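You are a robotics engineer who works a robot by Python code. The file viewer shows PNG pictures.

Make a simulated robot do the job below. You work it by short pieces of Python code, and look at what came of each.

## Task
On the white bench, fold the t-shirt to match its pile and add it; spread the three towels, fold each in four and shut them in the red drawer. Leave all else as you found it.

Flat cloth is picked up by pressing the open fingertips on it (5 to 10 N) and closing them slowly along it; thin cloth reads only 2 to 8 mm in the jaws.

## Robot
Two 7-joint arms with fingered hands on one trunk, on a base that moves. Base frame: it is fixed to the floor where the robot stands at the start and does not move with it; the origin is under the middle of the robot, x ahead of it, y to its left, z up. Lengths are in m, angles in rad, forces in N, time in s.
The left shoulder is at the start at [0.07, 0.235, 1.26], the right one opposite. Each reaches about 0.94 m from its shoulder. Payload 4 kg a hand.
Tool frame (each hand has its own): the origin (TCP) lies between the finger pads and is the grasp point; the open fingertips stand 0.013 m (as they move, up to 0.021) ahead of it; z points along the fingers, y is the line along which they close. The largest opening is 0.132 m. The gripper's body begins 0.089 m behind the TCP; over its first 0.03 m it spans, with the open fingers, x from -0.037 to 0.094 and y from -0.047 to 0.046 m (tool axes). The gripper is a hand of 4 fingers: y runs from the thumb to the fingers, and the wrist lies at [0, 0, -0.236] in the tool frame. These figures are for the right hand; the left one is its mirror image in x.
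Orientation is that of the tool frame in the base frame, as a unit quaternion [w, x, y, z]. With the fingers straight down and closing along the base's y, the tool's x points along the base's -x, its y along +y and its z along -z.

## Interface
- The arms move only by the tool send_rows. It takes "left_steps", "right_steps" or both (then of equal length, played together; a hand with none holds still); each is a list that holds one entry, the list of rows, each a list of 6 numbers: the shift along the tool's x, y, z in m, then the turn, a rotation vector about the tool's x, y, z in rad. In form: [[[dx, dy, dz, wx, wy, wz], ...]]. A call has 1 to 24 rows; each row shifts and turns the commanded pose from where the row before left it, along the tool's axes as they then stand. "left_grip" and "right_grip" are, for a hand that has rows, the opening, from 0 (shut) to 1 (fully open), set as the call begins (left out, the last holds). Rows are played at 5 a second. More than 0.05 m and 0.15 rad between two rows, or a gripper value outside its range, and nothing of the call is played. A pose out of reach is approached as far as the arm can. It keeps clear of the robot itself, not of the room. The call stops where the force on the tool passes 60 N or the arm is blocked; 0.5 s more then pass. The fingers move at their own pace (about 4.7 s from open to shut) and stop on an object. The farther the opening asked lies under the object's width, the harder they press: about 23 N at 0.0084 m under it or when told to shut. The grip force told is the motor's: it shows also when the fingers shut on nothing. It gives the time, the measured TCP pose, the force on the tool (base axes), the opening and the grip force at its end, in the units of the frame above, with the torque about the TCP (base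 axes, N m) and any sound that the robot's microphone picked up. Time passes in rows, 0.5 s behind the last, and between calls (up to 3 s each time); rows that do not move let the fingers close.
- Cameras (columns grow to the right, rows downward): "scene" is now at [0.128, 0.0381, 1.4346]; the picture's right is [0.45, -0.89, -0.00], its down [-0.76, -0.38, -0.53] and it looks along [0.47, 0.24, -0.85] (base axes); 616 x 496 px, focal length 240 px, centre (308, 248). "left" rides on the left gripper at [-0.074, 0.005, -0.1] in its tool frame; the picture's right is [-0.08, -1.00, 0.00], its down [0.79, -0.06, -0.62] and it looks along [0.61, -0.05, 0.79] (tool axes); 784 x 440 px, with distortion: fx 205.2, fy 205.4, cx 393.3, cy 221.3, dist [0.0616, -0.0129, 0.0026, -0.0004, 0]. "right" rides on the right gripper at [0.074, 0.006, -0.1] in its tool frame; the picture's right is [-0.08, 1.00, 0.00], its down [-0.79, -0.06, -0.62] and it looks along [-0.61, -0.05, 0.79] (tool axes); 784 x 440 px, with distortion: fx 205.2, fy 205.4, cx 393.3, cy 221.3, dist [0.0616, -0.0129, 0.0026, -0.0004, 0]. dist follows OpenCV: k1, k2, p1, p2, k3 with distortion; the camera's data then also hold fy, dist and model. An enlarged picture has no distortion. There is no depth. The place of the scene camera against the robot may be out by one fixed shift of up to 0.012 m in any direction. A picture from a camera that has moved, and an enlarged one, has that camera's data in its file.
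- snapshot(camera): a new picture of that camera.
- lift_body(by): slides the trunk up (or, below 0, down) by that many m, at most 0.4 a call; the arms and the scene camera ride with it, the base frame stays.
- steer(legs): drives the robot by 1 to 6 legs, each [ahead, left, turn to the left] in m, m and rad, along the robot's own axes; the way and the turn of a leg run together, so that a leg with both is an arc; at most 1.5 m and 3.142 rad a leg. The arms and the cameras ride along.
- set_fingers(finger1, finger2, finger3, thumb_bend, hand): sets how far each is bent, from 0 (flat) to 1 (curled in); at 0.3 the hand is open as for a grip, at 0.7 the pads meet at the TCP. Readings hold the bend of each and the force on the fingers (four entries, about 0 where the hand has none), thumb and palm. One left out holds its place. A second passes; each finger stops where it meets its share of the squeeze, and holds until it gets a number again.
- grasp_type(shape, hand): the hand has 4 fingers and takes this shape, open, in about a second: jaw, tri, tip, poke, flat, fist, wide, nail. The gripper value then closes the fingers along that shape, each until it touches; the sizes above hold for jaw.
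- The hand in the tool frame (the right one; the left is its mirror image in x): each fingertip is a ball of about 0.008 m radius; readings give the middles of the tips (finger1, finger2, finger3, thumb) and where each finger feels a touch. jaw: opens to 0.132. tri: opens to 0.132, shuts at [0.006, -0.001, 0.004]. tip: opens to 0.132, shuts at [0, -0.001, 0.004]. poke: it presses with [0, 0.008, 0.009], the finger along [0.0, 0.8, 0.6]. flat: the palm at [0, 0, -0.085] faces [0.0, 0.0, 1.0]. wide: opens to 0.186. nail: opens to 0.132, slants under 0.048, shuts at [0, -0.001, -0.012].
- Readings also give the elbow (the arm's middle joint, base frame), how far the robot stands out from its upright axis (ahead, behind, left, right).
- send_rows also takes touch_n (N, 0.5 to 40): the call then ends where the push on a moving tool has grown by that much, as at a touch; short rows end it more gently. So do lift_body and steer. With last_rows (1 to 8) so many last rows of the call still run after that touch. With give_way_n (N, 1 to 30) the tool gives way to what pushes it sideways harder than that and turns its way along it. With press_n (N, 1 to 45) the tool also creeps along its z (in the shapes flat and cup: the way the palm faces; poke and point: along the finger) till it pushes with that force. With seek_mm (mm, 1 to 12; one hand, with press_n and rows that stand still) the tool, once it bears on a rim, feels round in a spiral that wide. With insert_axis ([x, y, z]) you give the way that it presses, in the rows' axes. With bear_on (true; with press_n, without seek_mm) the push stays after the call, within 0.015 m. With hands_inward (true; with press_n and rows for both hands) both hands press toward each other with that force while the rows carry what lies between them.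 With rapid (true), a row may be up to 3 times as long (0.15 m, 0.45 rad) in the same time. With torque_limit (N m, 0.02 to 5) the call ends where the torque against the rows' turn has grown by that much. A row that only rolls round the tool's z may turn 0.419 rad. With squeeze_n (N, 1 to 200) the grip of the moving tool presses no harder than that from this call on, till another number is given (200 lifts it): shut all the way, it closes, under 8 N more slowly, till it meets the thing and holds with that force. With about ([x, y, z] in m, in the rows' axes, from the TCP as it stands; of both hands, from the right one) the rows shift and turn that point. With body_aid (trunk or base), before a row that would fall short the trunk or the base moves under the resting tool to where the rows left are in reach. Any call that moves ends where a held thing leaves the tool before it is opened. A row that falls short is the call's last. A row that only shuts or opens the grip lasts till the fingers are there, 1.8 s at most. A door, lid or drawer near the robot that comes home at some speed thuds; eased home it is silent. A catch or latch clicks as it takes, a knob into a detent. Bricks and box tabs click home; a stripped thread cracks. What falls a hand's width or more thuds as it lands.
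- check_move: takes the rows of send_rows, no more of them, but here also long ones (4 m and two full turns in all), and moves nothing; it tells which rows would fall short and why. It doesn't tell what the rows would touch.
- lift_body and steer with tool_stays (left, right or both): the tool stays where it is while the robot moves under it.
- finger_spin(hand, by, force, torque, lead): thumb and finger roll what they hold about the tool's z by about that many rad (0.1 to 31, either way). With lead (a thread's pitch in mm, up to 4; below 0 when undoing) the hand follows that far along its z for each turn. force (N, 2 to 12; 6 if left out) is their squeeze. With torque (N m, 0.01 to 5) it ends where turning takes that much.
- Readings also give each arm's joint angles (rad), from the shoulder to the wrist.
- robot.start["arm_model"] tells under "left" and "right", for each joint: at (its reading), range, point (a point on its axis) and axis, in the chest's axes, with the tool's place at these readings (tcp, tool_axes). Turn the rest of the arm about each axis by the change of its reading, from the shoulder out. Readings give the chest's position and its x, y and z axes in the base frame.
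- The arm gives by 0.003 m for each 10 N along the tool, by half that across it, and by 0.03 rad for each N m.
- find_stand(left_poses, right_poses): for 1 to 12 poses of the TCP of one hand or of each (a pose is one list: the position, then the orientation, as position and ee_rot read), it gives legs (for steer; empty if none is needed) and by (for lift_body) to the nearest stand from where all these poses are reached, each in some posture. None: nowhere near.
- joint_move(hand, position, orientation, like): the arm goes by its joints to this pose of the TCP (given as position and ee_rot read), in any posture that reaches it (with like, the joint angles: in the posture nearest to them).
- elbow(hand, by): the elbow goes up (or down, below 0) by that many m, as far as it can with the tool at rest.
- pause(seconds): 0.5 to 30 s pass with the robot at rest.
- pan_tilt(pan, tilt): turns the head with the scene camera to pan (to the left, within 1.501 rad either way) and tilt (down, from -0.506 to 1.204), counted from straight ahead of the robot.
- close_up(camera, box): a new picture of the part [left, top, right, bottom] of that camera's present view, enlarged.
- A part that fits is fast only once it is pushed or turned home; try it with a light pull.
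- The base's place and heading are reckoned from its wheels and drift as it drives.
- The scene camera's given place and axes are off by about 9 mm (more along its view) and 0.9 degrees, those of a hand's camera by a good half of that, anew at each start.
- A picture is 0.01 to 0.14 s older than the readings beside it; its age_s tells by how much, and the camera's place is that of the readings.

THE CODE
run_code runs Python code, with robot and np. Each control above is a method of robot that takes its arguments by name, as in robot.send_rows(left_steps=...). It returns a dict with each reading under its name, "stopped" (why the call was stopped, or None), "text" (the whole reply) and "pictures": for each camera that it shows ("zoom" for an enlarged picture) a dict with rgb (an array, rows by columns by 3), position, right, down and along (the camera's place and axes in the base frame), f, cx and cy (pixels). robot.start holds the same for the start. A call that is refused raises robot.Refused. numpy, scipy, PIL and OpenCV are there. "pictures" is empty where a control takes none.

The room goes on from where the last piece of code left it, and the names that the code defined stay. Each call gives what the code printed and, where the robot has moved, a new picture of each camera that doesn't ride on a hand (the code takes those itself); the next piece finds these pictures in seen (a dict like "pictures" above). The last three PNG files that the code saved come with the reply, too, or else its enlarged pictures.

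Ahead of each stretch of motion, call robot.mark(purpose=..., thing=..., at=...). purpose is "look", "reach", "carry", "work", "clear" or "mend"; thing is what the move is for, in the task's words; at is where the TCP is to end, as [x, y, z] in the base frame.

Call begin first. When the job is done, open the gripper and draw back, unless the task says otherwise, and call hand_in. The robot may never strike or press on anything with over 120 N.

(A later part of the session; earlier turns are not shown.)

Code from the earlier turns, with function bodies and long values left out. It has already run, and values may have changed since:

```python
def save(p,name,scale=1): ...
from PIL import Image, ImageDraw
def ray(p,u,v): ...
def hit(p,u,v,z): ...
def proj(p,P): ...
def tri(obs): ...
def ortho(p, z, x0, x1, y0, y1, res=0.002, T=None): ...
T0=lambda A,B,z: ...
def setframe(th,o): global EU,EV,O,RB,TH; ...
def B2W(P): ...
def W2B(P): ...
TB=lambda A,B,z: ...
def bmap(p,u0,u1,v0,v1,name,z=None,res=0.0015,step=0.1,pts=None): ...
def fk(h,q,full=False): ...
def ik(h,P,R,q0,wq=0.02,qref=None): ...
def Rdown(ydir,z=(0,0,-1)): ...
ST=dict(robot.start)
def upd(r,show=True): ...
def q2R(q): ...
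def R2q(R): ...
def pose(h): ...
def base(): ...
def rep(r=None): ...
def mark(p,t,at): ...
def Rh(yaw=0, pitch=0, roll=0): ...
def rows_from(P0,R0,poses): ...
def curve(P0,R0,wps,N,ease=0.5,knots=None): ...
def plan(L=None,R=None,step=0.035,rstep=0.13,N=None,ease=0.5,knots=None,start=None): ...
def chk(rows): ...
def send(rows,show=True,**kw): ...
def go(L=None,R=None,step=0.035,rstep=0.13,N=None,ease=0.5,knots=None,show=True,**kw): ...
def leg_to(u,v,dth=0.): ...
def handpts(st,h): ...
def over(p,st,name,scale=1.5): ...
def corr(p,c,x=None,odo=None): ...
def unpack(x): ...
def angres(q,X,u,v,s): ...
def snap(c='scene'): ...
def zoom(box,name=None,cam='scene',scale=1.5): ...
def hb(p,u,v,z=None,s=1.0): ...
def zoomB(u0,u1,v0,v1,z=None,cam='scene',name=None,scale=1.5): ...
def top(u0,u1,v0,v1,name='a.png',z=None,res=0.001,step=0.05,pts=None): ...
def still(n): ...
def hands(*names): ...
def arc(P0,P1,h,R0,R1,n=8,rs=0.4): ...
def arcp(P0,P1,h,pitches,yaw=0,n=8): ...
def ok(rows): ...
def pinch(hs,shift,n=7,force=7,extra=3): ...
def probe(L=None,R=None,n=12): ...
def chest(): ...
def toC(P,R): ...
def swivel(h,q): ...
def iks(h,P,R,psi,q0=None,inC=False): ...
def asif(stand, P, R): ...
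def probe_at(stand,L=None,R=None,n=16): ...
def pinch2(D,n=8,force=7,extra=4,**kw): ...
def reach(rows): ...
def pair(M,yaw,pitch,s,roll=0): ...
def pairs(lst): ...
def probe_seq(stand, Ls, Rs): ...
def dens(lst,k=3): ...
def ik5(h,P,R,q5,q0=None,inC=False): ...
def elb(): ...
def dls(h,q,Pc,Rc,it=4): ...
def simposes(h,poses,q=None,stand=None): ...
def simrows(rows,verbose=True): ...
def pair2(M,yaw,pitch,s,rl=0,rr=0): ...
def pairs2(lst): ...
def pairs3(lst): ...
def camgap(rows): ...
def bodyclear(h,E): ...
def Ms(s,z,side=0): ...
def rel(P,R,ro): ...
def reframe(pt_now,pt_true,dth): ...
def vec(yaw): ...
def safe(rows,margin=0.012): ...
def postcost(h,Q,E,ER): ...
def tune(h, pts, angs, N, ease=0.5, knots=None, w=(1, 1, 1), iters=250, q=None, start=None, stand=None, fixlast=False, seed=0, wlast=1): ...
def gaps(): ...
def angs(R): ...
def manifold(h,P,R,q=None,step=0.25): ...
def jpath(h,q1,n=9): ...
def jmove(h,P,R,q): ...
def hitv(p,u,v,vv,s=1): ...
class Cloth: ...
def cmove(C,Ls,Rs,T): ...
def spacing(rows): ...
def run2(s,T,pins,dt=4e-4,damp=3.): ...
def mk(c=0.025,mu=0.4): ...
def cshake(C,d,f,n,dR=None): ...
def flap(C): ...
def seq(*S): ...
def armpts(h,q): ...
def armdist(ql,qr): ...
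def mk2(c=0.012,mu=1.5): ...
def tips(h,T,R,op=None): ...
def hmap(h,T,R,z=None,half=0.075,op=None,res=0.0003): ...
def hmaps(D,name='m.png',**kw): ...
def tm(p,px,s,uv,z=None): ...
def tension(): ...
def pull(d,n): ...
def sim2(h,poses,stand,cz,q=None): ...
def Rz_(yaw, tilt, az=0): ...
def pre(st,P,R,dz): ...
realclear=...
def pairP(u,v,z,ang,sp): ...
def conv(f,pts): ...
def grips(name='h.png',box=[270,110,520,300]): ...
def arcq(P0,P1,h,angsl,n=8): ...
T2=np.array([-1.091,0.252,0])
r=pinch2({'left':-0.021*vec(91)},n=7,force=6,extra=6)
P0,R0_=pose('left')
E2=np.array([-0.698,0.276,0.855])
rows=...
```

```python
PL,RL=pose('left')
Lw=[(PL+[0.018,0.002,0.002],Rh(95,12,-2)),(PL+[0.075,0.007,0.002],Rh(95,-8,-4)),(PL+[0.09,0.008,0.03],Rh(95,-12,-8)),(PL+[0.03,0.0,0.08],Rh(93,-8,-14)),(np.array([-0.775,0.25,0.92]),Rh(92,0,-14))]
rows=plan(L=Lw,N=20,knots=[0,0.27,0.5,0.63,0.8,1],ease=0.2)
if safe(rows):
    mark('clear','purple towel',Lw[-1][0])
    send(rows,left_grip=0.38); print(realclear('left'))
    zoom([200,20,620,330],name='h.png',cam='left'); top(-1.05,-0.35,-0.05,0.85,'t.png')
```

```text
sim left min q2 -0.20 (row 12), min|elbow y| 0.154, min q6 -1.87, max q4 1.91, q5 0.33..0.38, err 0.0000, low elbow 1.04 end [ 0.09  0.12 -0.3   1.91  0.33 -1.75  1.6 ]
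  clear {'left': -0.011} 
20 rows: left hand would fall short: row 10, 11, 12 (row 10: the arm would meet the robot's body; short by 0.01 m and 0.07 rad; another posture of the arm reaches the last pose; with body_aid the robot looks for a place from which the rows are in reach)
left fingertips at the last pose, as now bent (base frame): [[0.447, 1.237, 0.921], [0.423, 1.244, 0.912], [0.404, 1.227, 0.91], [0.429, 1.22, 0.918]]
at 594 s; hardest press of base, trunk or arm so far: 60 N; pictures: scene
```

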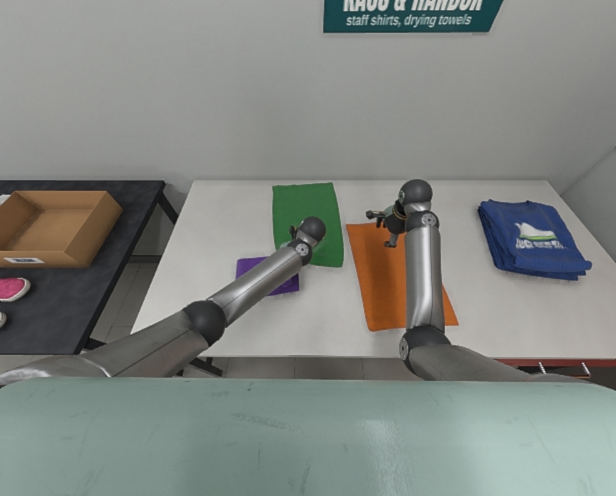

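```python
for p1,p2,y2 in[(16,10,100),(18,14,104),(20,18,108)]:
    Lw=[(PL+[0.018,0.002,0.001],Rh(96,p1+2,-2)),(PL+[0.073,0.007,-0.007],Rh(y2,p2,-4)),(PL+[0.085,0.008,0.025],Rh(y2,p2,-10)),(PL+[0.03,0.0,0.07],Rh(y2,p2-4,-16)),(np.array([-0.775,0.25,0.92]),Rh(96,0,-14))]
    rows=plan(L=Lw,N=20,knots=[0,0.27,0.5,0.63,0.8,1],ease=0.2); o=simrows(rows); c_=bodyclear('left',o['left'][1]); print(c_)
    if c_>0.013: break
if c_>0.013 and safe(rows):
    mark('clear','purple towel',Lw[-1][0])
    send(rows,left_grip=0.38); print(realclear('left'))
    zoom([200,20,620,330],name='h.png',cam='left'); top(-1.05,-0.35,-0.05,0.85,'t.png')
```

```text
sim left min q2 -0.09 (row 10), min|elbow y| 0.182, min q6 -1.88, max q4 1.90, q5 0.37..0.49, err 0.0000, low elbow 1.04 end [ 0.12  0.17 -0.39  1.9   0.48 -1.76  1.61]
0.008
  sim left min q2 -0.11 (row 10), min|elbow y| 0.174, min q6 -1.88, max q4 1.90, q5 0.37..0.52, err 0.0000, low elbow 1.04 end [ 0.13  0.18 -0.4   1.9   0.52 -1.76  1.59]
0.007
  sim left min q2 -0.15 (row 10), min|elbow y| 0.162, min q6 -1.93, max q4 1.90, q5 0.37..0.56, err 0.0000, low elbow 1.04 end [ 0.13  0.18 -0.42  1.9   0.55 -1.76  1.57]
0.004
at 594 s; hardest press of base, trunk or arm so far: 60 N; pictures: none, as the robot has not moved
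```

```python
p1,p2,y2=16,10,100
Lw=[(PL+[0.018,0.002,0.001],Rh(96,p1+2,-2)),(PL+[0.071,0.007,-0.006],Rh(y2,p2,-4)),(PL+[0.08,0.008,0.025],Rh(y2,p2,-10)),(PL+[0.025,0.0,0.07],Rh(y2,p2-4,-16)),(np.array([-0.775,0.25,0.92]),Rh(96,0,-14))]
rows=plan(L=Lw,N=20,knots=[0,0.27,0.5,0.63,0.8,1],ease=0.2)
if safe(rows,0.005):
    mark('clear','purple towel',Lw[-1][0])
    send(rows,left_grip=0.38); print(realclear('left'))
    zoom([200,20,620,330],name='h.png',cam='left'); top(-1.05,-0.35,-0.05,0.85,'t.png')
```

```text
sim left min q2 -0.09 (row 10), min|elbow y| 0.183, min q6 -1.88, max q4 1.90, q5 0.37..0.48, err 0.0000, low elbow 1.04 end [ 0.12  0.17 -0.38  1.9   0.47 -1.76  1.61]
  clear {'left': 0.009} 
20 rows: every row is in reach
left fingertips at the last pose, as now bent (base frame): [[0.447, 1.238, 0.921], [0.422, 1.243, 0.912], [0.404, 1.225, 0.91], [0.43, 1.221, 0.918]]
t=598.2 stopped=None base=[-0.597 -0.269  0.   ] chestz=1.380
  l P=[-0.7752  0.25    0.9202] y=[-1.  -0.1 -0. ] z=[-0.02  0.24 -0.97] F=[-0.  -0.7  1.5] op=0.0501 gf=0.1 ff=[0.0, 0.1, 0.0, 0.0, 0.1, 0.0] q=[ 0.11  0.16 -0.37  1.92  0.44 -1.75  1.63]
  r P=[-0.3389  0.3607  0.9359] y=[0.01 0.97 0.24] z=[-0.    0.24 -0.97] F=[ 0.4 -0.3 -0.1] op=0.0497 gf=0.1 ff=[0.0, 0.0, 0.0, 0.0, 0.0, 0.0] q=[ 0.38 -0.02  0.12  1.56 -0.23 -1.7   0.13]
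   left joints allow a turn about the tool's z of [3.491, -1.745]
   hardest press of base, trunk or arm so far 60 N
   stops so far 1
0.039
at 598 s; hardest press of base, trunk or arm so far: 60 N; pictures: scene, h.png, t.png
```

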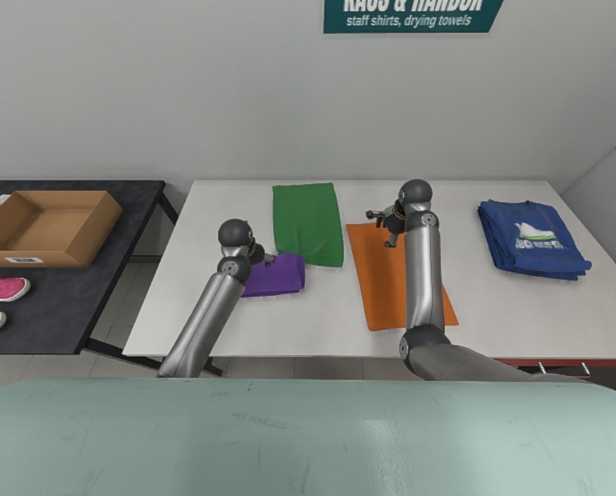

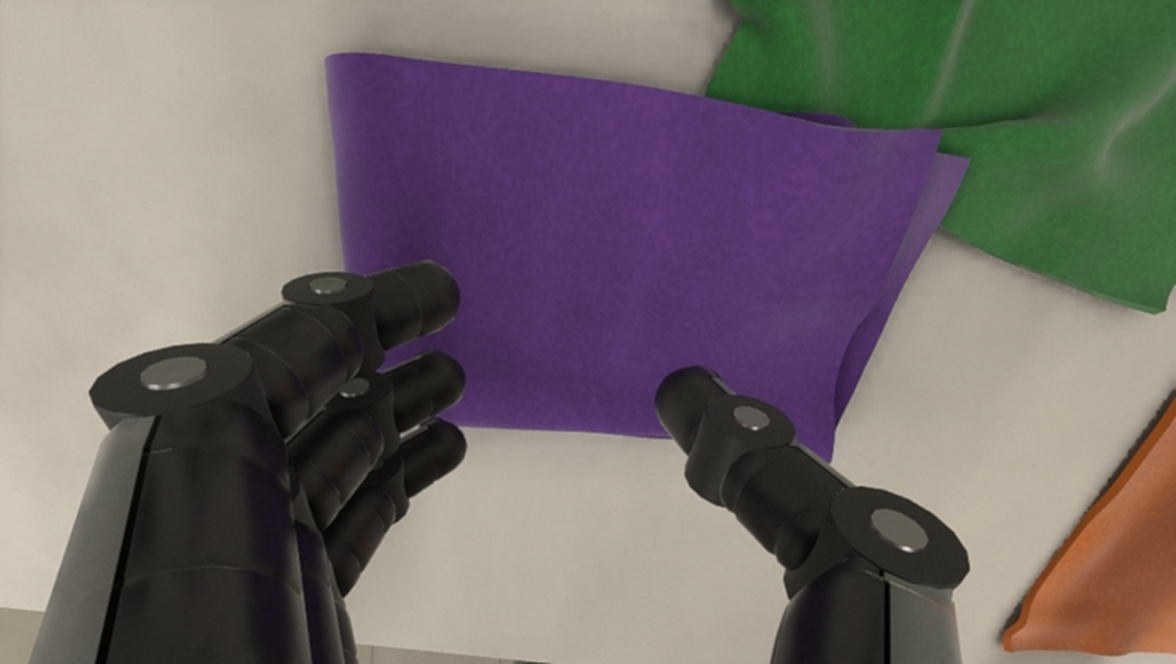

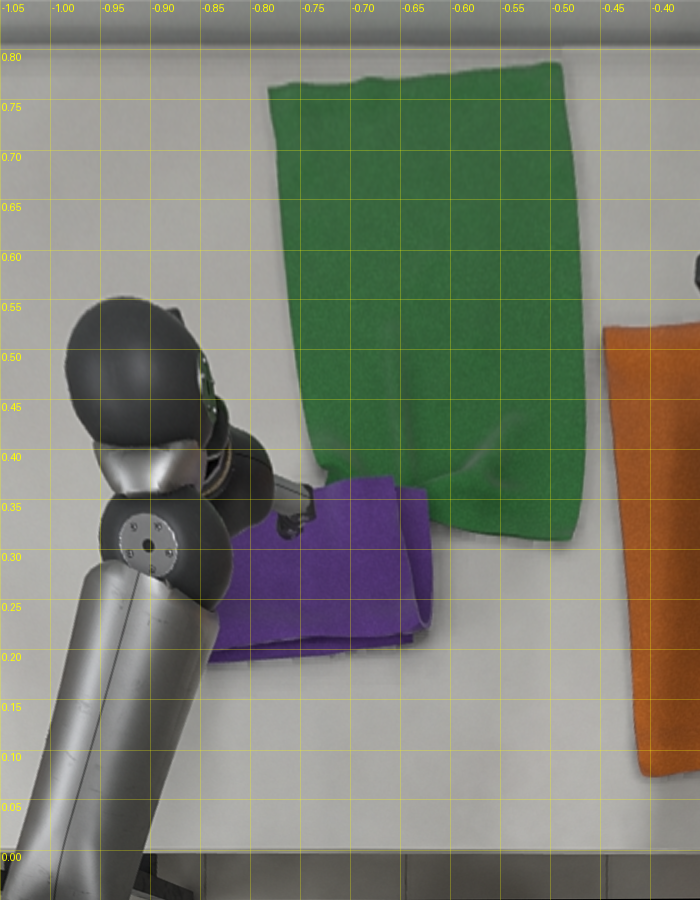

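```python
DL=np.array([-0.735,0.25,0.846]); dl=np.array([0,-0.178,0]); dr=np.array([0,-0.19,0])
for RdL in(Rh(95,0,0),Rh(95,0,-8),Rh(105,-3,-8)):
    rows=plan(L=[(DL,RdL)],N=8); o=simrows(rows,False)
    Q,E,ER=simposes('left',curve(DL,RdL,[(DL+dl-[0,0,0.012],RdL)],10),o['left'][0][-1]); print('L',angs(RdL),bodyclear('left',o['left'][1]),bodyclear('left',E),ER.max().round(4),Q[-1].round(2))
for a_ in[(0,0,0),(0,15,0),(-45,0,10),(-90,0,0),(-90,0,10),(-90,-8,25)]:
    Rd=Rh(*a_); tp=np.array(tips('right',np.zeros(3),Rd)); low=tp[tp[:,2].argmin()]
    DR=np.array([-0.515,0.35,0.814])-(low if np.ptp(tp[:,2])>0.008 else [0,0,low[2]])
    rows=plan(R=[(DR+[0,0,0.03],Rd)],N=12); o=simrows(rows,False)
    Q,E,ER=simposes('right',curve(DR+[0,0,0.03],Rd,[(DR,Rd),(DR+dr,Rd)],10),o['right'][0][-1]); print('R',a_,DR,bodyclear('right',o['right'][1]),bodyclear('right',E),ER.max().round(4),Q[-1].round(2))
```

```text
L [95.  0.  0.] 0.034 0.036 0.0 [-0.21  0.23 -0.53  2.03  0.49 -1.76  1.75]
L [95. -0. -8.] 0.039 0.039 0.0 [-0.24  0.34 -0.64  2.09  0.53 -1.61  1.84]
L [105.  -3.  -8.] 0.037 0.039 0.0 [-0.27  0.31 -0.61  2.1   0.61 -1.58  1.91]
R (0, 0, 0) [-0.515   0.35    0.8196] 0.013 0.011 0.0 [-0.01 -0.01 -0.38  1.72 -0.09 -1.72  0.47]
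R (0, 15, 0) [-0.5152  0.3826  0.8266] 0.022 0.022 0.0 [ 0.    0.17 -0.57  1.8   0.04 -1.49  0.55]
R (-45, 0, 10) [-0.515   0.35    0.8231] -0.002 -0.003 0.0 [-0.12 -0.03 -0.37  1.83  0.29 -1.57  0.85]
R (-90, 0, 0) [-0.515   0.35    0.8196] 0.004 -0.0 0.0 [ 0.1   0.08 -0.66  1.68  0.77 -1.75  1.47]
R (-90, 0, 10) [-0.515   0.35    0.8231] 0.003 -0.004 0.0 [ 0.03  0.15 -0.74  1.79  0.84 -1.58  1.48]
R (-90, -8, 25) [-0.5457  0.3681  0.8327] -0.031 -0.034 0.0 [-0.27 -0.23 -0.4   1.87  0.74 -1.11  1.11]
at 598 s; hardest press of base, trunk or arm so far: 60 N; pictures: none, as the robot has not moved
```

```python
DL=np.array([-0.735,0.25,0.841]); DR=np.array([-0.515,0.372,0.828])
rows=plan(L=[(DL+[-0.01,0,0.04],Rh(95,0,-5)),(DL,Rh(95,0,-2))],R=[(DR+[0.03,0,0.05],Rh(0,15)),(DR,Rh(0,15))],N=11,knots=[0,0.68,1])
if safe(rows):
    mark('reach','green towel',DR)
    send(rows,show=False)
    send({h:still(4) for h in('left','right')},press_n=4,show=False)
    print(pose('left')[0],pose('right')[0],ST['left_force'],ST['right_force'])
    grips(box=[220,60,560,300]); top(-1.05,-0.35,-0.05,0.85,'t.png')
```

```text
sim left min q2 0.01 (row 11), min|elbow y| 0.227, min q6 -1.80, max q4 1.90, q5 0.41..0.43, err 0.0000, low elbow 1.04 end [ 0.2   0.01 -0.34  1.56  0.41 -1.72  1.59]
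  sim right min q2 -0.05 (row 11), min|elbow y| 0.208, min q6 -1.68, max q4 1.54, q5 -0.22..-0.07, err 0.0000, low elbow 1.07 end [ 0.44 -0.05 -0.36  1.17 -0.07 -1.35  0.43]
  clear {'left': 0.034, 'right': 0.023} camgap 0.149
11 rows: every row is in reach
left fingertips at the last pose, as now bent (base frame): [[0.445, 1.233, 0.836], [0.424, 1.225, 0.835], [0.402, 1.217, 0.834], [0.448, 1.162, 0.836]]
right fingertips at the last pose, as now bent (base frame): [[0.64, 1.047, 0.83], [0.646, 1.025, 0.831], [0.652, 1.003, 0.831], [0.582, 1.007, 0.814]]
[-0.7355  0.2493  0.8391] [-0.5152  0.3732  0.8252] [-0.4, -0.3, 1.6] [-0.5, -0.7, 2.7]
at 602 s; hardest press of base, trunk or arm so far: 60 N; pictures: scene, h.png, t.png
```

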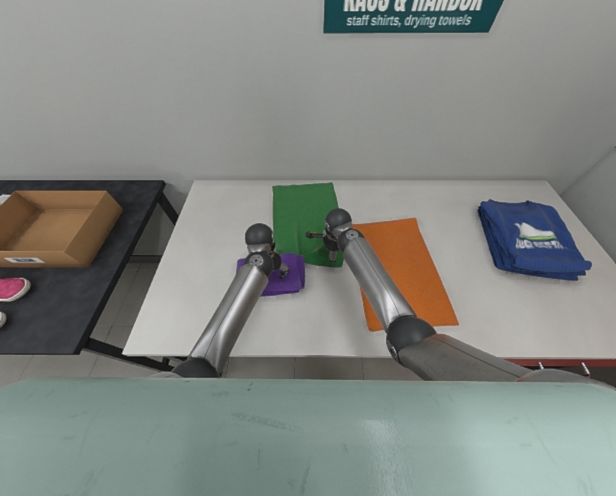

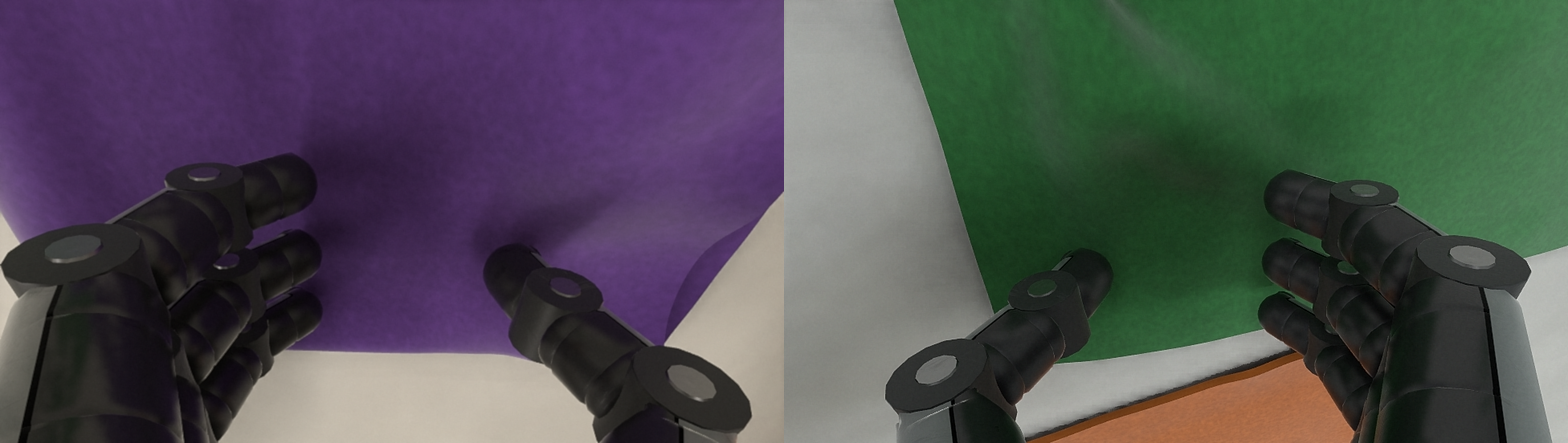

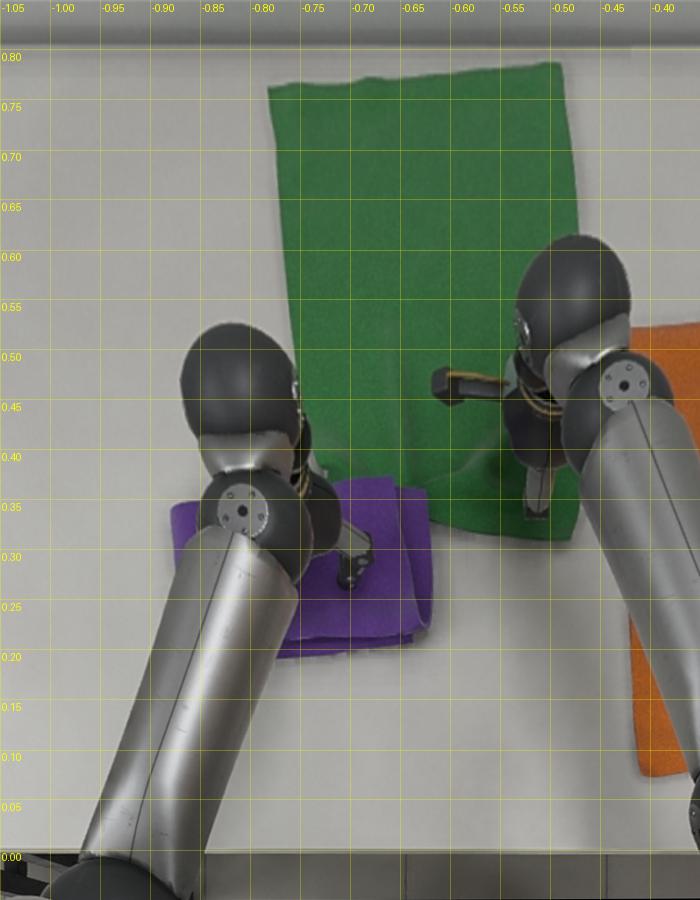

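```python
send({'left':[[0,0,0.002,0,0,0]]*3+still(3),'right':still(6)},press_n=5,show=False)
print(pose('left')[0],pose('right')[0],ST['left_force'],ST['right_force'])
if ST['left_force'][2]>3.5:
    PL,RL=pose('left');PR,RR=pose('right')
    rows=plan(L=[(PL+dl,RL)],R=[(PR+dr,RR)],N=14,ease=0.5)
    o=simrows(rows); print({h:bodyclear(h,o[h][1]) for h in o})
    mark('work','green towel',PR+dr)
    send(rows,press_n=5)
top(-1.05,-0.35,-0.05,0.85,'t.png'); hands()
```

```text
[-0.7354  0.2499  0.832 ] [-0.5155  0.374   0.8247] [0.3, -0.2, 3.3] [-1.1, -1.0, 5.4]
at 604 s; hardest press of base, trunk or arm so far: 60 N; pictures: scene, t.png, h.png
```

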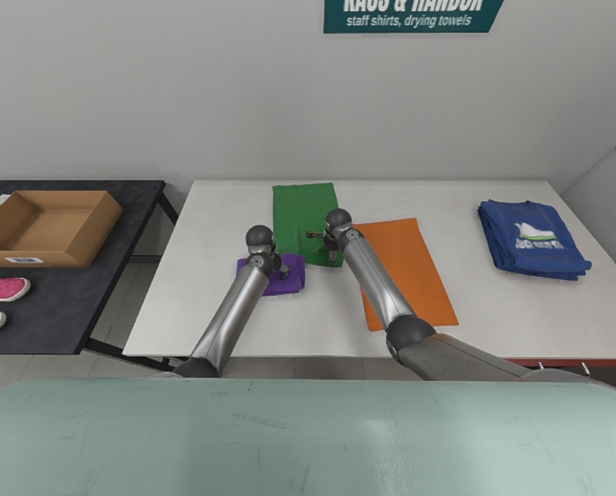

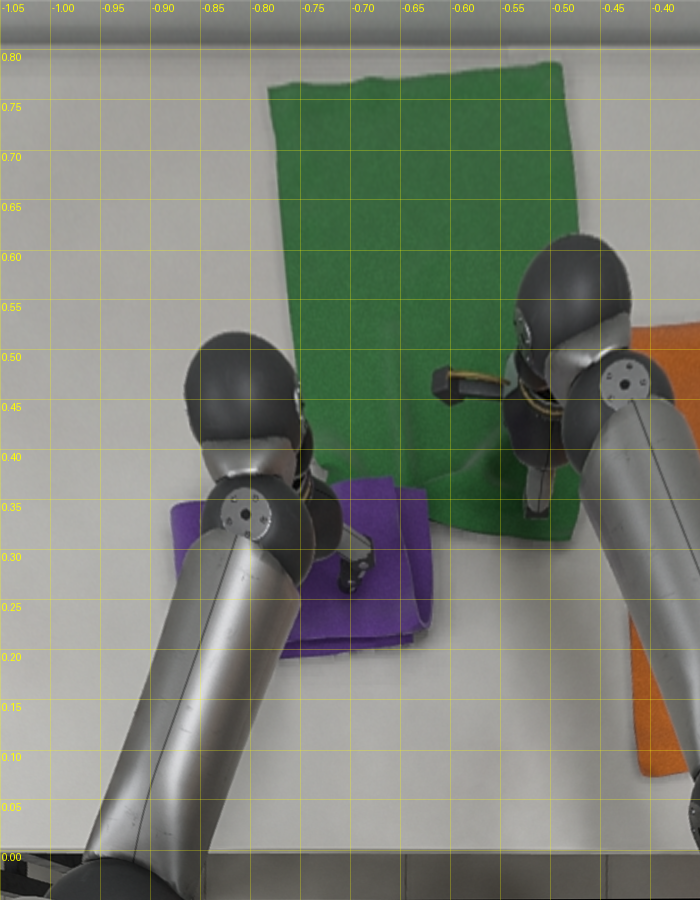

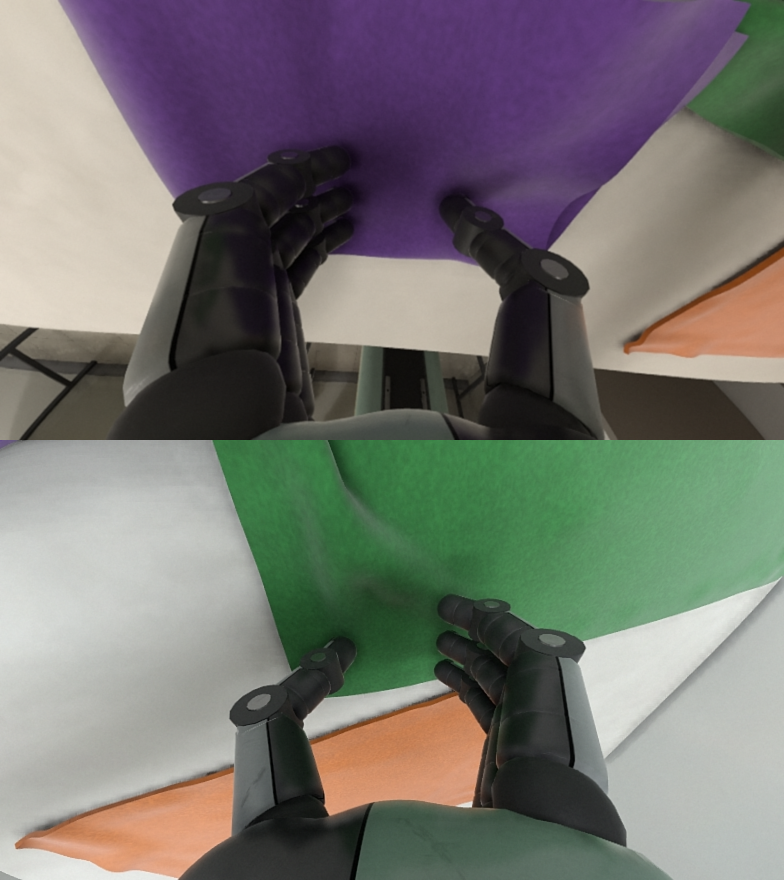

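```python
PL,RL=pose('left');PR,RR=pose('right')
rows=plan(L=[(PL+dl,RL)],R=[(PR+dr,RR)],N=14,ease=0.6)
o=simrows(rows); c_={h:bodyclear(h,o[h][1]) for h in o}; print(c_)
if min(c_.values())>0.015:
    mark('work','green towel',PR+dr)
    send({h:still(2)+rows[h] for h in rows},press_n=5)
top(-1.05,-0.35,-0.05,0.85,'t.png'); hands()
```

```text
sim left min q2 0.01 (row 1), min|elbow y| 0.226, min q6 -1.74, max q4 2.04, q5 0.42..0.51, err 0.0000, low elbow 1.03 end [-0.22  0.25 -0.55  2.04  0.51 -1.72  1.76]
  sim right min q2 -0.05 (row 1), min|elbow y| 0.208, min q6 -1.49, max q4 1.82, q5 -0.06..0.04, err 0.0000, low elbow 1.03 end [-0.01  0.18 -0.58  1.82  0.04 -1.49  0.56]
{'left': 0.034, 'right': 0.023}
t=607.2 stopped=None base=[-0.597 -0.269  0.   ] chestz=1.380
  l P=[-0.7355  0.0728  0.8289] y=[-1.   -0.09  0.  ] z=[-0.01  0.04 -1.  ] F=[0.8 1.1 6. ] op=0.0497 gf=0.0 ff=[0.0, 0.0, 0.0, 0.1, 0.0, 0.1] q=[-0.21  0.26 -0.57  2.04  0.53 -1.71  1.76]
  r P=[-0.5167  0.1894  0.8246] y=[-0.    0.97  0.26] z=[-0.01  0.26 -0.97] F=[-1.   4.4 18.7] op=0.0530 gf=0.1 ff=[0.0, 0.0, 0.0, 0.1, 0.0, 0.0] q=[-0.01  0.16 -0.57  1.81  0.05 -1.49  0.53]
   left joints allow a turn about the tool's z of [4.189, -1.571]
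   right joints allow a turn about the tool's z of [2.618, -6.109]
   hardest press of base, trunk or arm so far 60 N
   stops so far 1
at 608 s; hardest press of base, trunk or arm so far: 60 N; pictures: scene, t.png, h.png
```

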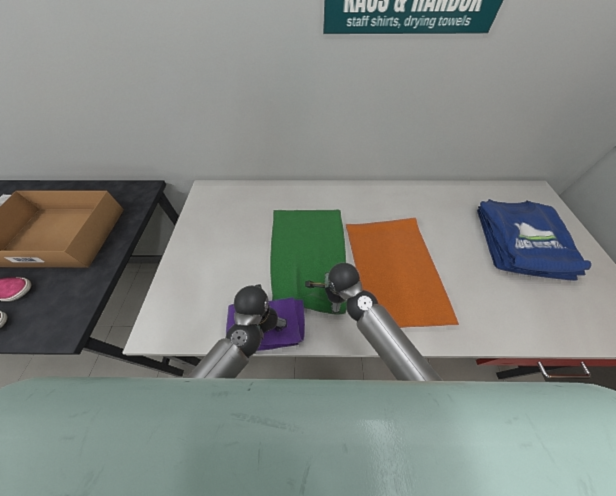

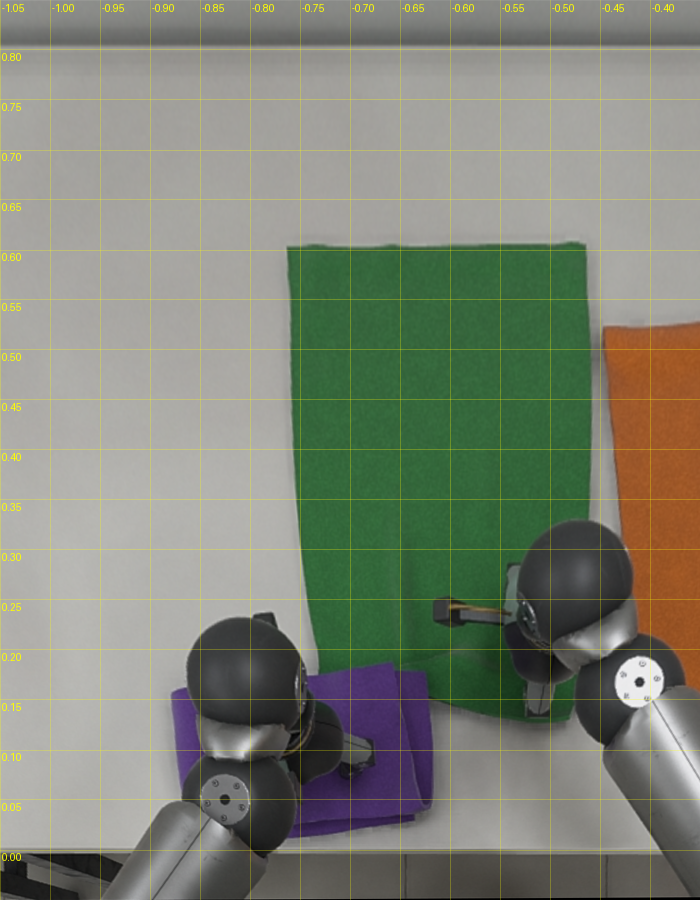

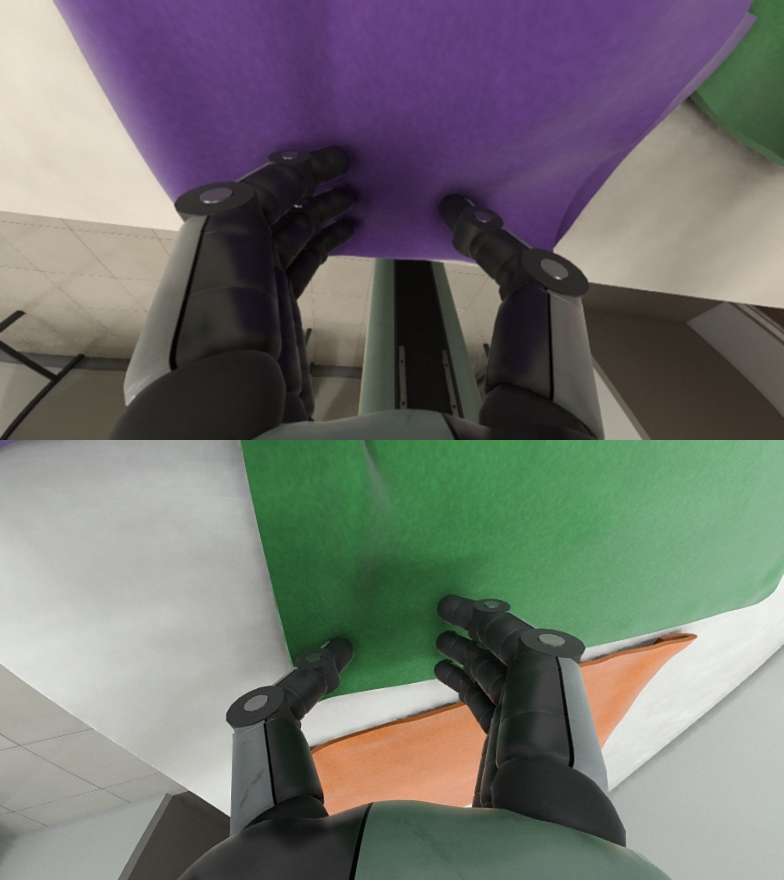

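```python
G4=np.array([-0.762,0.603,0]);G3=np.array([-0.464,0.605,0])
TL=G4+[0.024,-0.021,0]; TR=G3+[-0.024,-0.021,0]
PL,RL=pose('left');PR,RR=pose('right')
for CZ in(1.28,1.30):
  for bu in(-0.612,-0.625):
    st=(bu,-0.135,0); dz=ST['chest position'][2]-CZ
    HL=pre(st,TL+[0,-0.01,0.875],Rh(0,10),dz); HR=pre(st,TR+[0,-0.01,0.875],Rh(0,10),dz)
    Lw=[(PL+[0,0.01,0.05],Rh(92,0,-6)),((PL+HL[0])/2+[-0.02,0,0.04],Rh(55,25,-8)),HL]
    Rw=[(PR+[0.003,0.01,0.05],Rh(0,16)),((PR+HR[0])/2+[0.01,0,0.04],Rh(0,18)),HR]
    rows=plan(L=Lw,R=Rw,N=20,knots=[0,0.16,0.56,1]); o=simrows(rows,False); s_=''
    for h,T in(('left',TL),('right',TR)):
        ps=curve(T+[0,-0.01,0.875],Rh(0,10),[(T+[0,0,0.815],Rh(0,-3))],6)
        Q,E,ER=sim2(h,ps,st,CZ,o[h][0][-1]); s_+=' | %s q4 %.2f q6 %.2f err %.3f cl %.3f/%.3f'%(h[0],Q[-1,3],Q[-1,5],ER.max(),bodyclear(h,o[h][1]),bodyclear(h,E))
    print(CZ,bu,len(rows['left']),s_,'cam %.3f'%camgap(rows))
```

```text
1.28 -0.612 20  | l q4 0.27 q6 -1.42 err 0.000 cl 0.025/0.024 | r q4 0.03 q6 -1.31 err 0.005 cl 0.023/0.022 cam 0.090
1.28 -0.625 20  | l q4 0.22 q6 -1.40 err 0.001 cl 0.023/0.021 | r q4 0.22 q6 -1.40 err 0.001 cl 0.025/0.024 cam 0.090
1.3 -0.612 20  | l q4 0.03 q6 -1.21 err 0.099 cl 0.025/0.025 | r q4 0.03 q6 -2.01 err 0.612 cl 0.023/0.022 cam 0.090
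1.3 -0.625 20  | l q4 0.35 q6 -1.44 err 0.011 cl 0.024/0.021 | r q4 0.46 q6 -1.49 err 0.015 cl 0.025/0.024 cam 0.090
at 608 s; hardest press of base, trunk or arm so far: 60 N; pictures: none, as the robot has not moved
```

```python
sl=snap('left'); b=base()
for px in[(413,270),(420,330),(423,400)]:
    o_,d_=ray(sl,*px); ob=W2B(o_); db=d_@RB; X=ob+db*(b[0]-ob[0])/db[0]; print(px,X,'x from centre %.3f'%(X[1]-b[1]))
print(robot.start.get('text','')[:3000])
ims=[]
for nm in('L0','R0','L1','R1','L2','R2'):
    p=globals().get(nm)
    if isinstance(p,dict) and 'rgb' in p: ims.append(np.asarray(p['rgb'])); print(nm,W2B(p['position']))
if ims:
    if len(ims)%2: ims.append(ims[-1])
    Image.fromarray(np.vstack([np.hstack(ims[i:i+2]) for i in range(0,len(ims),2)])).save('old.png')
```

```text
(413, 270) [-0.5968 -0.3611  0.4873] x from centre -0.093
(420, 330) [-0.5968 -0.3517  0.6767] x from centre -0.083
(423, 400) [-0.5968 -0.3798  0.7949] x from centre -0.111
time_s: 0.0
left_position: [0.4978, 0.4389, 0.8221]
left_ee_rot: [0.0, 0.002, 1.0, -0.003]
left_force: [0.0, 0.0, 0.0]
left_torque: [0.0, 0.0, 0.0]
left_opening: 0.1318
left_gripper_force: 0.0
left_shape: jaw
left_bend: [0.3, 0.3, 0.3, 0.3]
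left_finger forces: [0.0, 0.0, 0.0, 0.1, 0.0, 0.0]
left_fingertips: [[-0.0238, 0.0741, 0.0053], [0.0005, 0.0734, 0.005], [0.0231, 0.0739, 0.0047], [0.0002, -0.0759, 0.004]]
left_joint angles: [0.25, 0.192, 0.33, 1.705, 0.234, -2.012, 0.986]
left_elbow: [0.1829, 0.3119, 0.9379]
right_position: [0.4096, -0.0332, 0.8478]
right_ee_rot: [-0.002, -0.001, 1.0, -0.003]
right_force: [0.0, 0.0, 0.0]
right_torque: [0.0, 0.0, 0.0]
right_opening: 0.132
right_gripper_force: 0.1
right_shape: jaw
right_bend: [0.3, 0.3, 0.3, 0.3]
right_finger forces: [0.0, 0.0, 0.0, 0.1, 0.0, 0.0]
right_fingertips: [[0.0225, 0.0743, 0.005], [-0.0003, 0.0736, 0.0052], [-0.0232, 0.0741, 0.0055], [0.0002, -0.0758, 0.0041]]
right_joint angles: [1.627, 0.255, -1.957, 1.941, -1.206, -0.08, 1.658]
right_elbow: [0.4139, -0.295, 1.2668]
trunk travel left (down, up): [-0.739, 0.201]
robot x, y, heading: [-0.0011, -0.0003, -0.002]
stands out: [0.6, 0.29, 0.52, 0.36]
chest position: [0.0043, 0.0011, 1.2594]
chest axes: [[1.0, -0.0001, -0.0033], [0.0, 1.0, -0.0009], [0.0033, 0.0009, 1.0]]
head pan, tilt: [0.464, 1.014]
L0 [0.0219 0.1743 0.9224]
L1 [ 0.254  -0.0357  1.0208]
L2 [-0.4286  0.0821  1.0211]
R2 [-0.103   0.2205  1.02  ]
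at 608 s; hardest press of base, trunk or arm so far: 60 N; pictures: old.png
```

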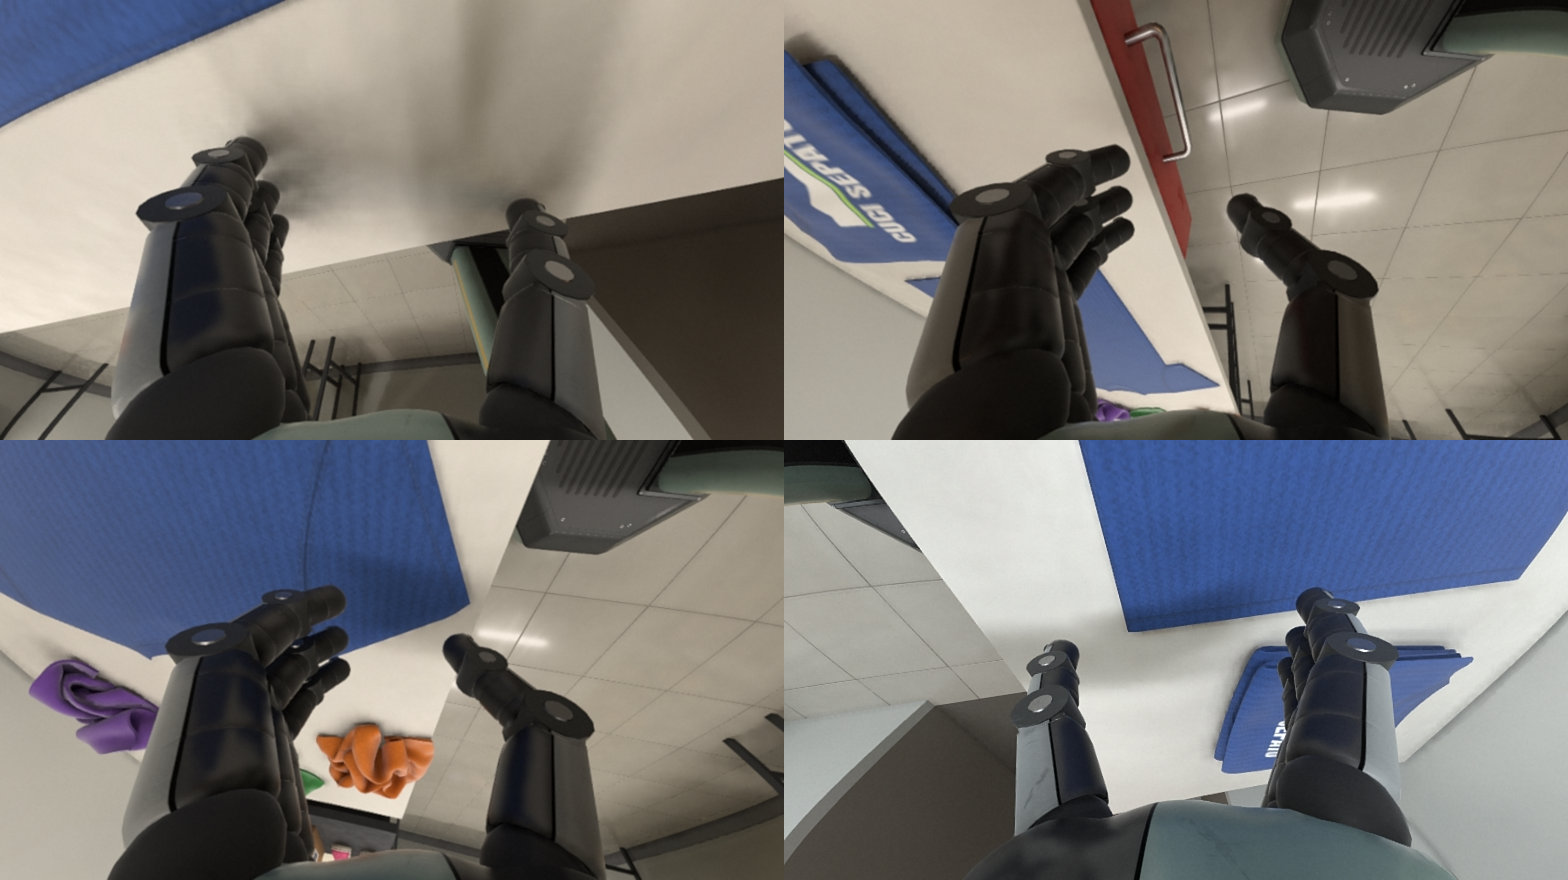

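```python
st=(-0.613,-0.06,0); CZ=ST['chest position'][2]
HL=pre(st,TL+[0,-0.01,0.878],Rh(0,10),0); HR=pre(st,TR+[0,-0.01,0.878],Rh(0,10),0)
Lw=[(PL+[0,0.01,0.05],Rh(92,0,-6)),((PL+HL[0])/2+[-0.02,0,0.045],Rh(55,25,-8)),HL]
Rw=[(PR+[0.003,0.01,0.05],Rh(0,16)),((PR+HR[0])/2+[0.01,0,0.04],Rh(0,16)),HR]
rows=plan(L=Lw,R=Rw,N=18,knots=[0,0.16,0.56,1]); o=simrows(rows,False); s_=''; good_=True
for h,T in(('left',TL),('right',TR)):
    ps=curve(T+[0,-0.01,0.878],Rh(0,10),[(T+[0,0,0.815],Rh(0,-3))],6)
    Q,E,ER=sim2(h,ps,st,CZ,o[h][0][-1]); s_+=' | %s q4 %.2f q6 %.2f err %.3f cl %.3f/%.3f'%(h[0],Q[-1,3],Q[-1,5],ER.max(),bodyclear(h,o[h][1]),bodyclear(h,E))
    good_&=ER.max()<1e-3 and Q[-1,3]>0.4 and bodyclear(h,E)>0.014
print(s_)
if good_ and safe(rows):
    mark('reach','green towel',TR+[0,0,0.878])
    r=send(rows,show=False)
    if not r['stopped']: r=upd(robot.steer(legs=[leg_to(*st)]),False)
    rep(r)
    hmaps({'left':(TL+[0,0,0.815],Rh(0,-3)),'right':(TR+[0,0,0.815],Rh(0,-3))})
    top(-1.05,-0.35,-0.05,0.85,'t.png'); hands()
```

```text
| l q4 0.72 q6 -1.47 err 0.000 cl 0.027/0.025 | r q4 0.71 q6 -1.47 err 0.000 cl 0.023/0.021
  sim left min q2 -0.05 (row 19), min|elbow y| 0.213, min q6 -1.81, max q4 2.17, q5 -0.33..0.52, err 0.0000, low elbow 1.04 end [ 0.44 -0.05 -0.17  1.3  -0.33 -1.57  0.51]
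  sim right min q2 -0.06 (row 19), min|elbow y| 0.208, min q6 -1.63, max q4 1.90, q5 -0.04..0.05, err 0.0000, low elbow 1.03 end [ 0.44 -0.06 -0.22  1.29 -0.04 -1.57  0.26]
  clear {'left': 0.027, 'right': 0.023} camgap 0.090
19 rows: every row is in reach
left fingertips at the last pose, as now bent (base frame): [[0.586, 1.2, 0.873], [0.58, 1.222, 0.874], [0.573, 1.244, 0.874], [0.515, 1.203, 0.863]]
right fingertips at the last pose, as now bent (base frame): [[0.642, 1.001, 0.869], [0.648, 0.978, 0.87], [0.654, 0.956, 0.87], [0.582, 0.96, 0.86]]
t=614.9 stopped=None base=[-0.61  -0.059 -0.008] chestz=1.380
  l P=[-0.7364  0.5758  0.8731] y=[0.   0.99 0.16] z=[ 0.    0.16 -0.99] F=[ 0.4 -0.4  1.3] op=0.0493 gf=0.1 ff=[0.0, 0.0, 0.0, 0.0, 0.1, 0.0] q=[ 0.43 -0.05 -0.17  1.31 -0.32 -1.58  0.5 ]
  r P=[-0.4836  0.5731  0.8691] y=[0.   0.98 0.18] z=[ 0.    0.18 -0.98] F=[ 0.1 -0.3  0.1] op=0.0501 gf=0.0 ff=[0.0, 0.0, 0.1, 0.1, 0.1, 0.0] q=[ 0.41 -0.05 -0.23  1.34 -0.03 -1.56  0.26]
   hardest press of base, trunk or arm so far 60 N
   stops so far 1
at 615 s; hardest press of base, trunk or arm so far: 60 N; pictures: scene, m.png, t.png, h.png
```

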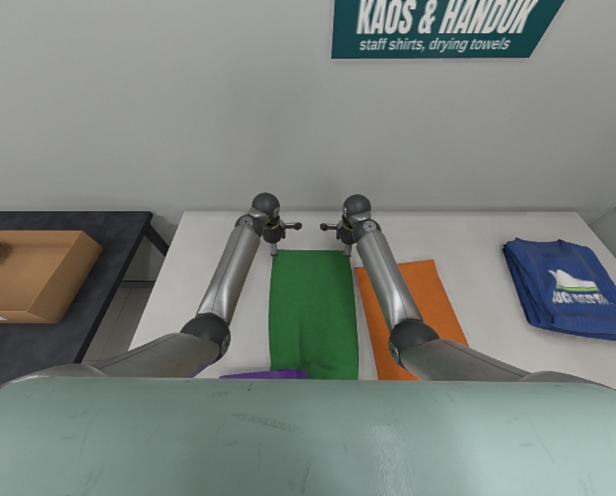

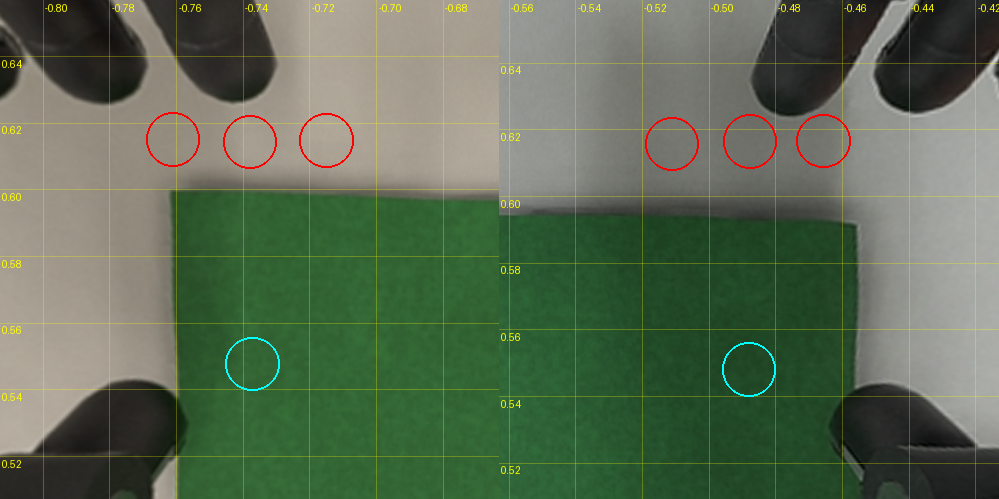

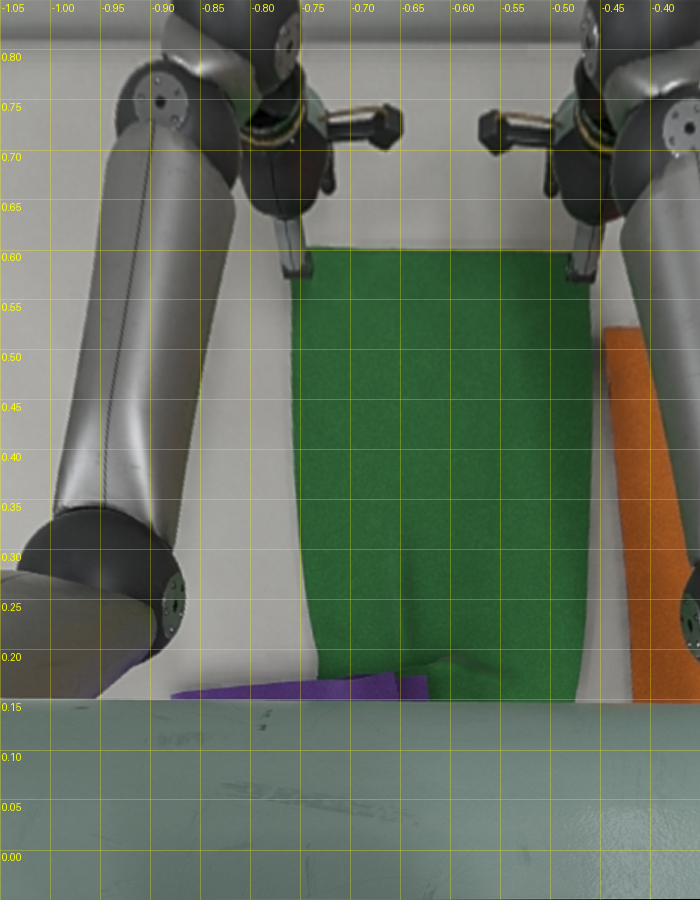

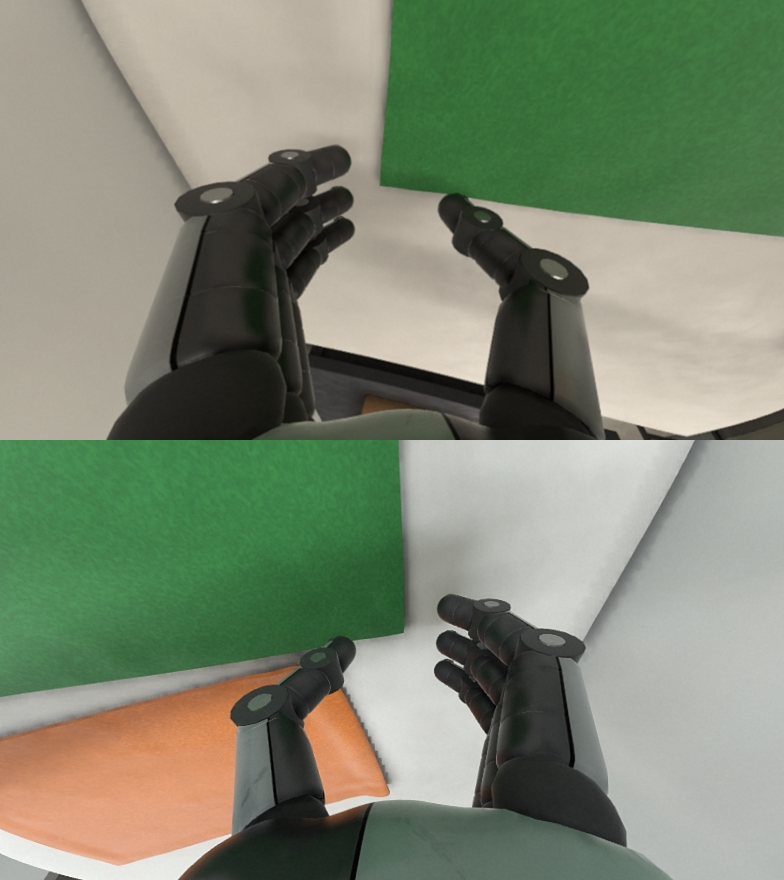

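```python
TL=np.array([-0.738,0.578,0]); TR=np.array([-0.481,0.572,0])
rows=plan(L=[(TL+[0,0,0.822],Rh(-1,-3))],R=[(TR+[0,0,0.822],Rh(-1,-3))],N=5)
if safe(rows,0.014):
    send(rows,show=False)
    send({h:still(4) for h in('left','right')},press_n=6,show=False)
    print(pose('left')[0],pose('right')[0],ST['left_force'],ST['right_force'])
    r=pinch2({'left':-0.021*vec(-1),'right':-0.021*vec(-1)},n=7,force=6,extra=6)
    grips(); top(-1.05,-0.35,0.1,0.85,'t.png')
```

```text
sim left min q2 -0.08 (row 5), min|elbow y| 0.202, min q6 -1.57, max q4 1.24, q5 -0.32..-0.30, err 0.0000, low elbow 1.09 end [ 0.64 -0.08 -0.12  0.84 -0.3  -1.53  0.44]
  sim right min q2 -0.11 (row 5), min|elbow y| 0.195, min q6 -1.57, max q4 1.26, q5 -0.04..-0.03, err 0.0000, low elbow 1.08 end [ 0.6  -0.11 -0.14  0.89 -0.04 -1.55  0.23]
  clear {'left': 0.024, 'right': 0.02} camgap 0.093
5 rows: every row is in reach
left fingertips at the last pose, as now bent (base frame): [[0.786, 1.273, 0.814], [0.78, 1.295, 0.815], [0.774, 1.318, 0.814], [0.716, 1.278, 0.82]]
right fingertips at the last pose, as now bent (base frame): [[0.84, 1.069, 0.815], [0.846, 1.047, 0.816], [0.852, 1.025, 0.816], [0.78, 1.029, 0.82]]
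[-0.7379  0.578   0.8183] [-0.4809  0.5723  0.8161] [-0.7, -0.3, 3.7] [-0.5, -1.0, 5.4]
t=620.7 stopped=None base=[-0.611 -0.059 -0.008] chestz=1.380
  l P=[-0.7379  0.5562  0.8176] y=[ 0.02  1.   -0.05] z=[-0.   -0.05 -1.  ] F=[ 1.3 -0.7  5.6] op=0.0003 gf=23.1 ff=[0.0, 3.6, 0.0, 0.0, 0.1, 0.1] q=[ 0.55 -0.08 -0.12  0.98 -0.31 -1.58  0.45]
  r P=[-0.4824  0.5506  0.8156] y=[ 0.01  1.   -0.05] z=[-0.   -0.05 -1.  ] F=[-1.8 -2.   6.1] op=0.0000 gf=22.6 ff=[0.0, 2.4, 0.0, 0.1, 0.2, 0.0] q=[ 0.51 -0.1  -0.16  1.02 -0.04 -1.59  0.23]
   left_mean force [-0.03, -0.45, 6.14]
   left_touch [None, [-0.0017, 0.0131, 0.0146], None, None]
   right_mean force [-0.42, 0.45, 6.12]
   right_touch [None, [-0.0026, 0.006, 0.0148], None, None]
   left joints allow a turn about the tool's z of [5.585, -3.142]
   right joints allow a turn about the tool's z of [2.443, -5.76]
   hardest press of base, trunk or arm so far 60 N
   stops so far 1
left gap f2-thumb 0.0212 [ 0.0016  0.0134 -0.0101 -0.0073]
right gap f2-thumb 0.0200 [-0.0017  0.0068 -0.0021 -0.0129]
at 621 s; hardest press of base, trunk or arm so far: 60 N; pictures: scene, h.png, t.png
```

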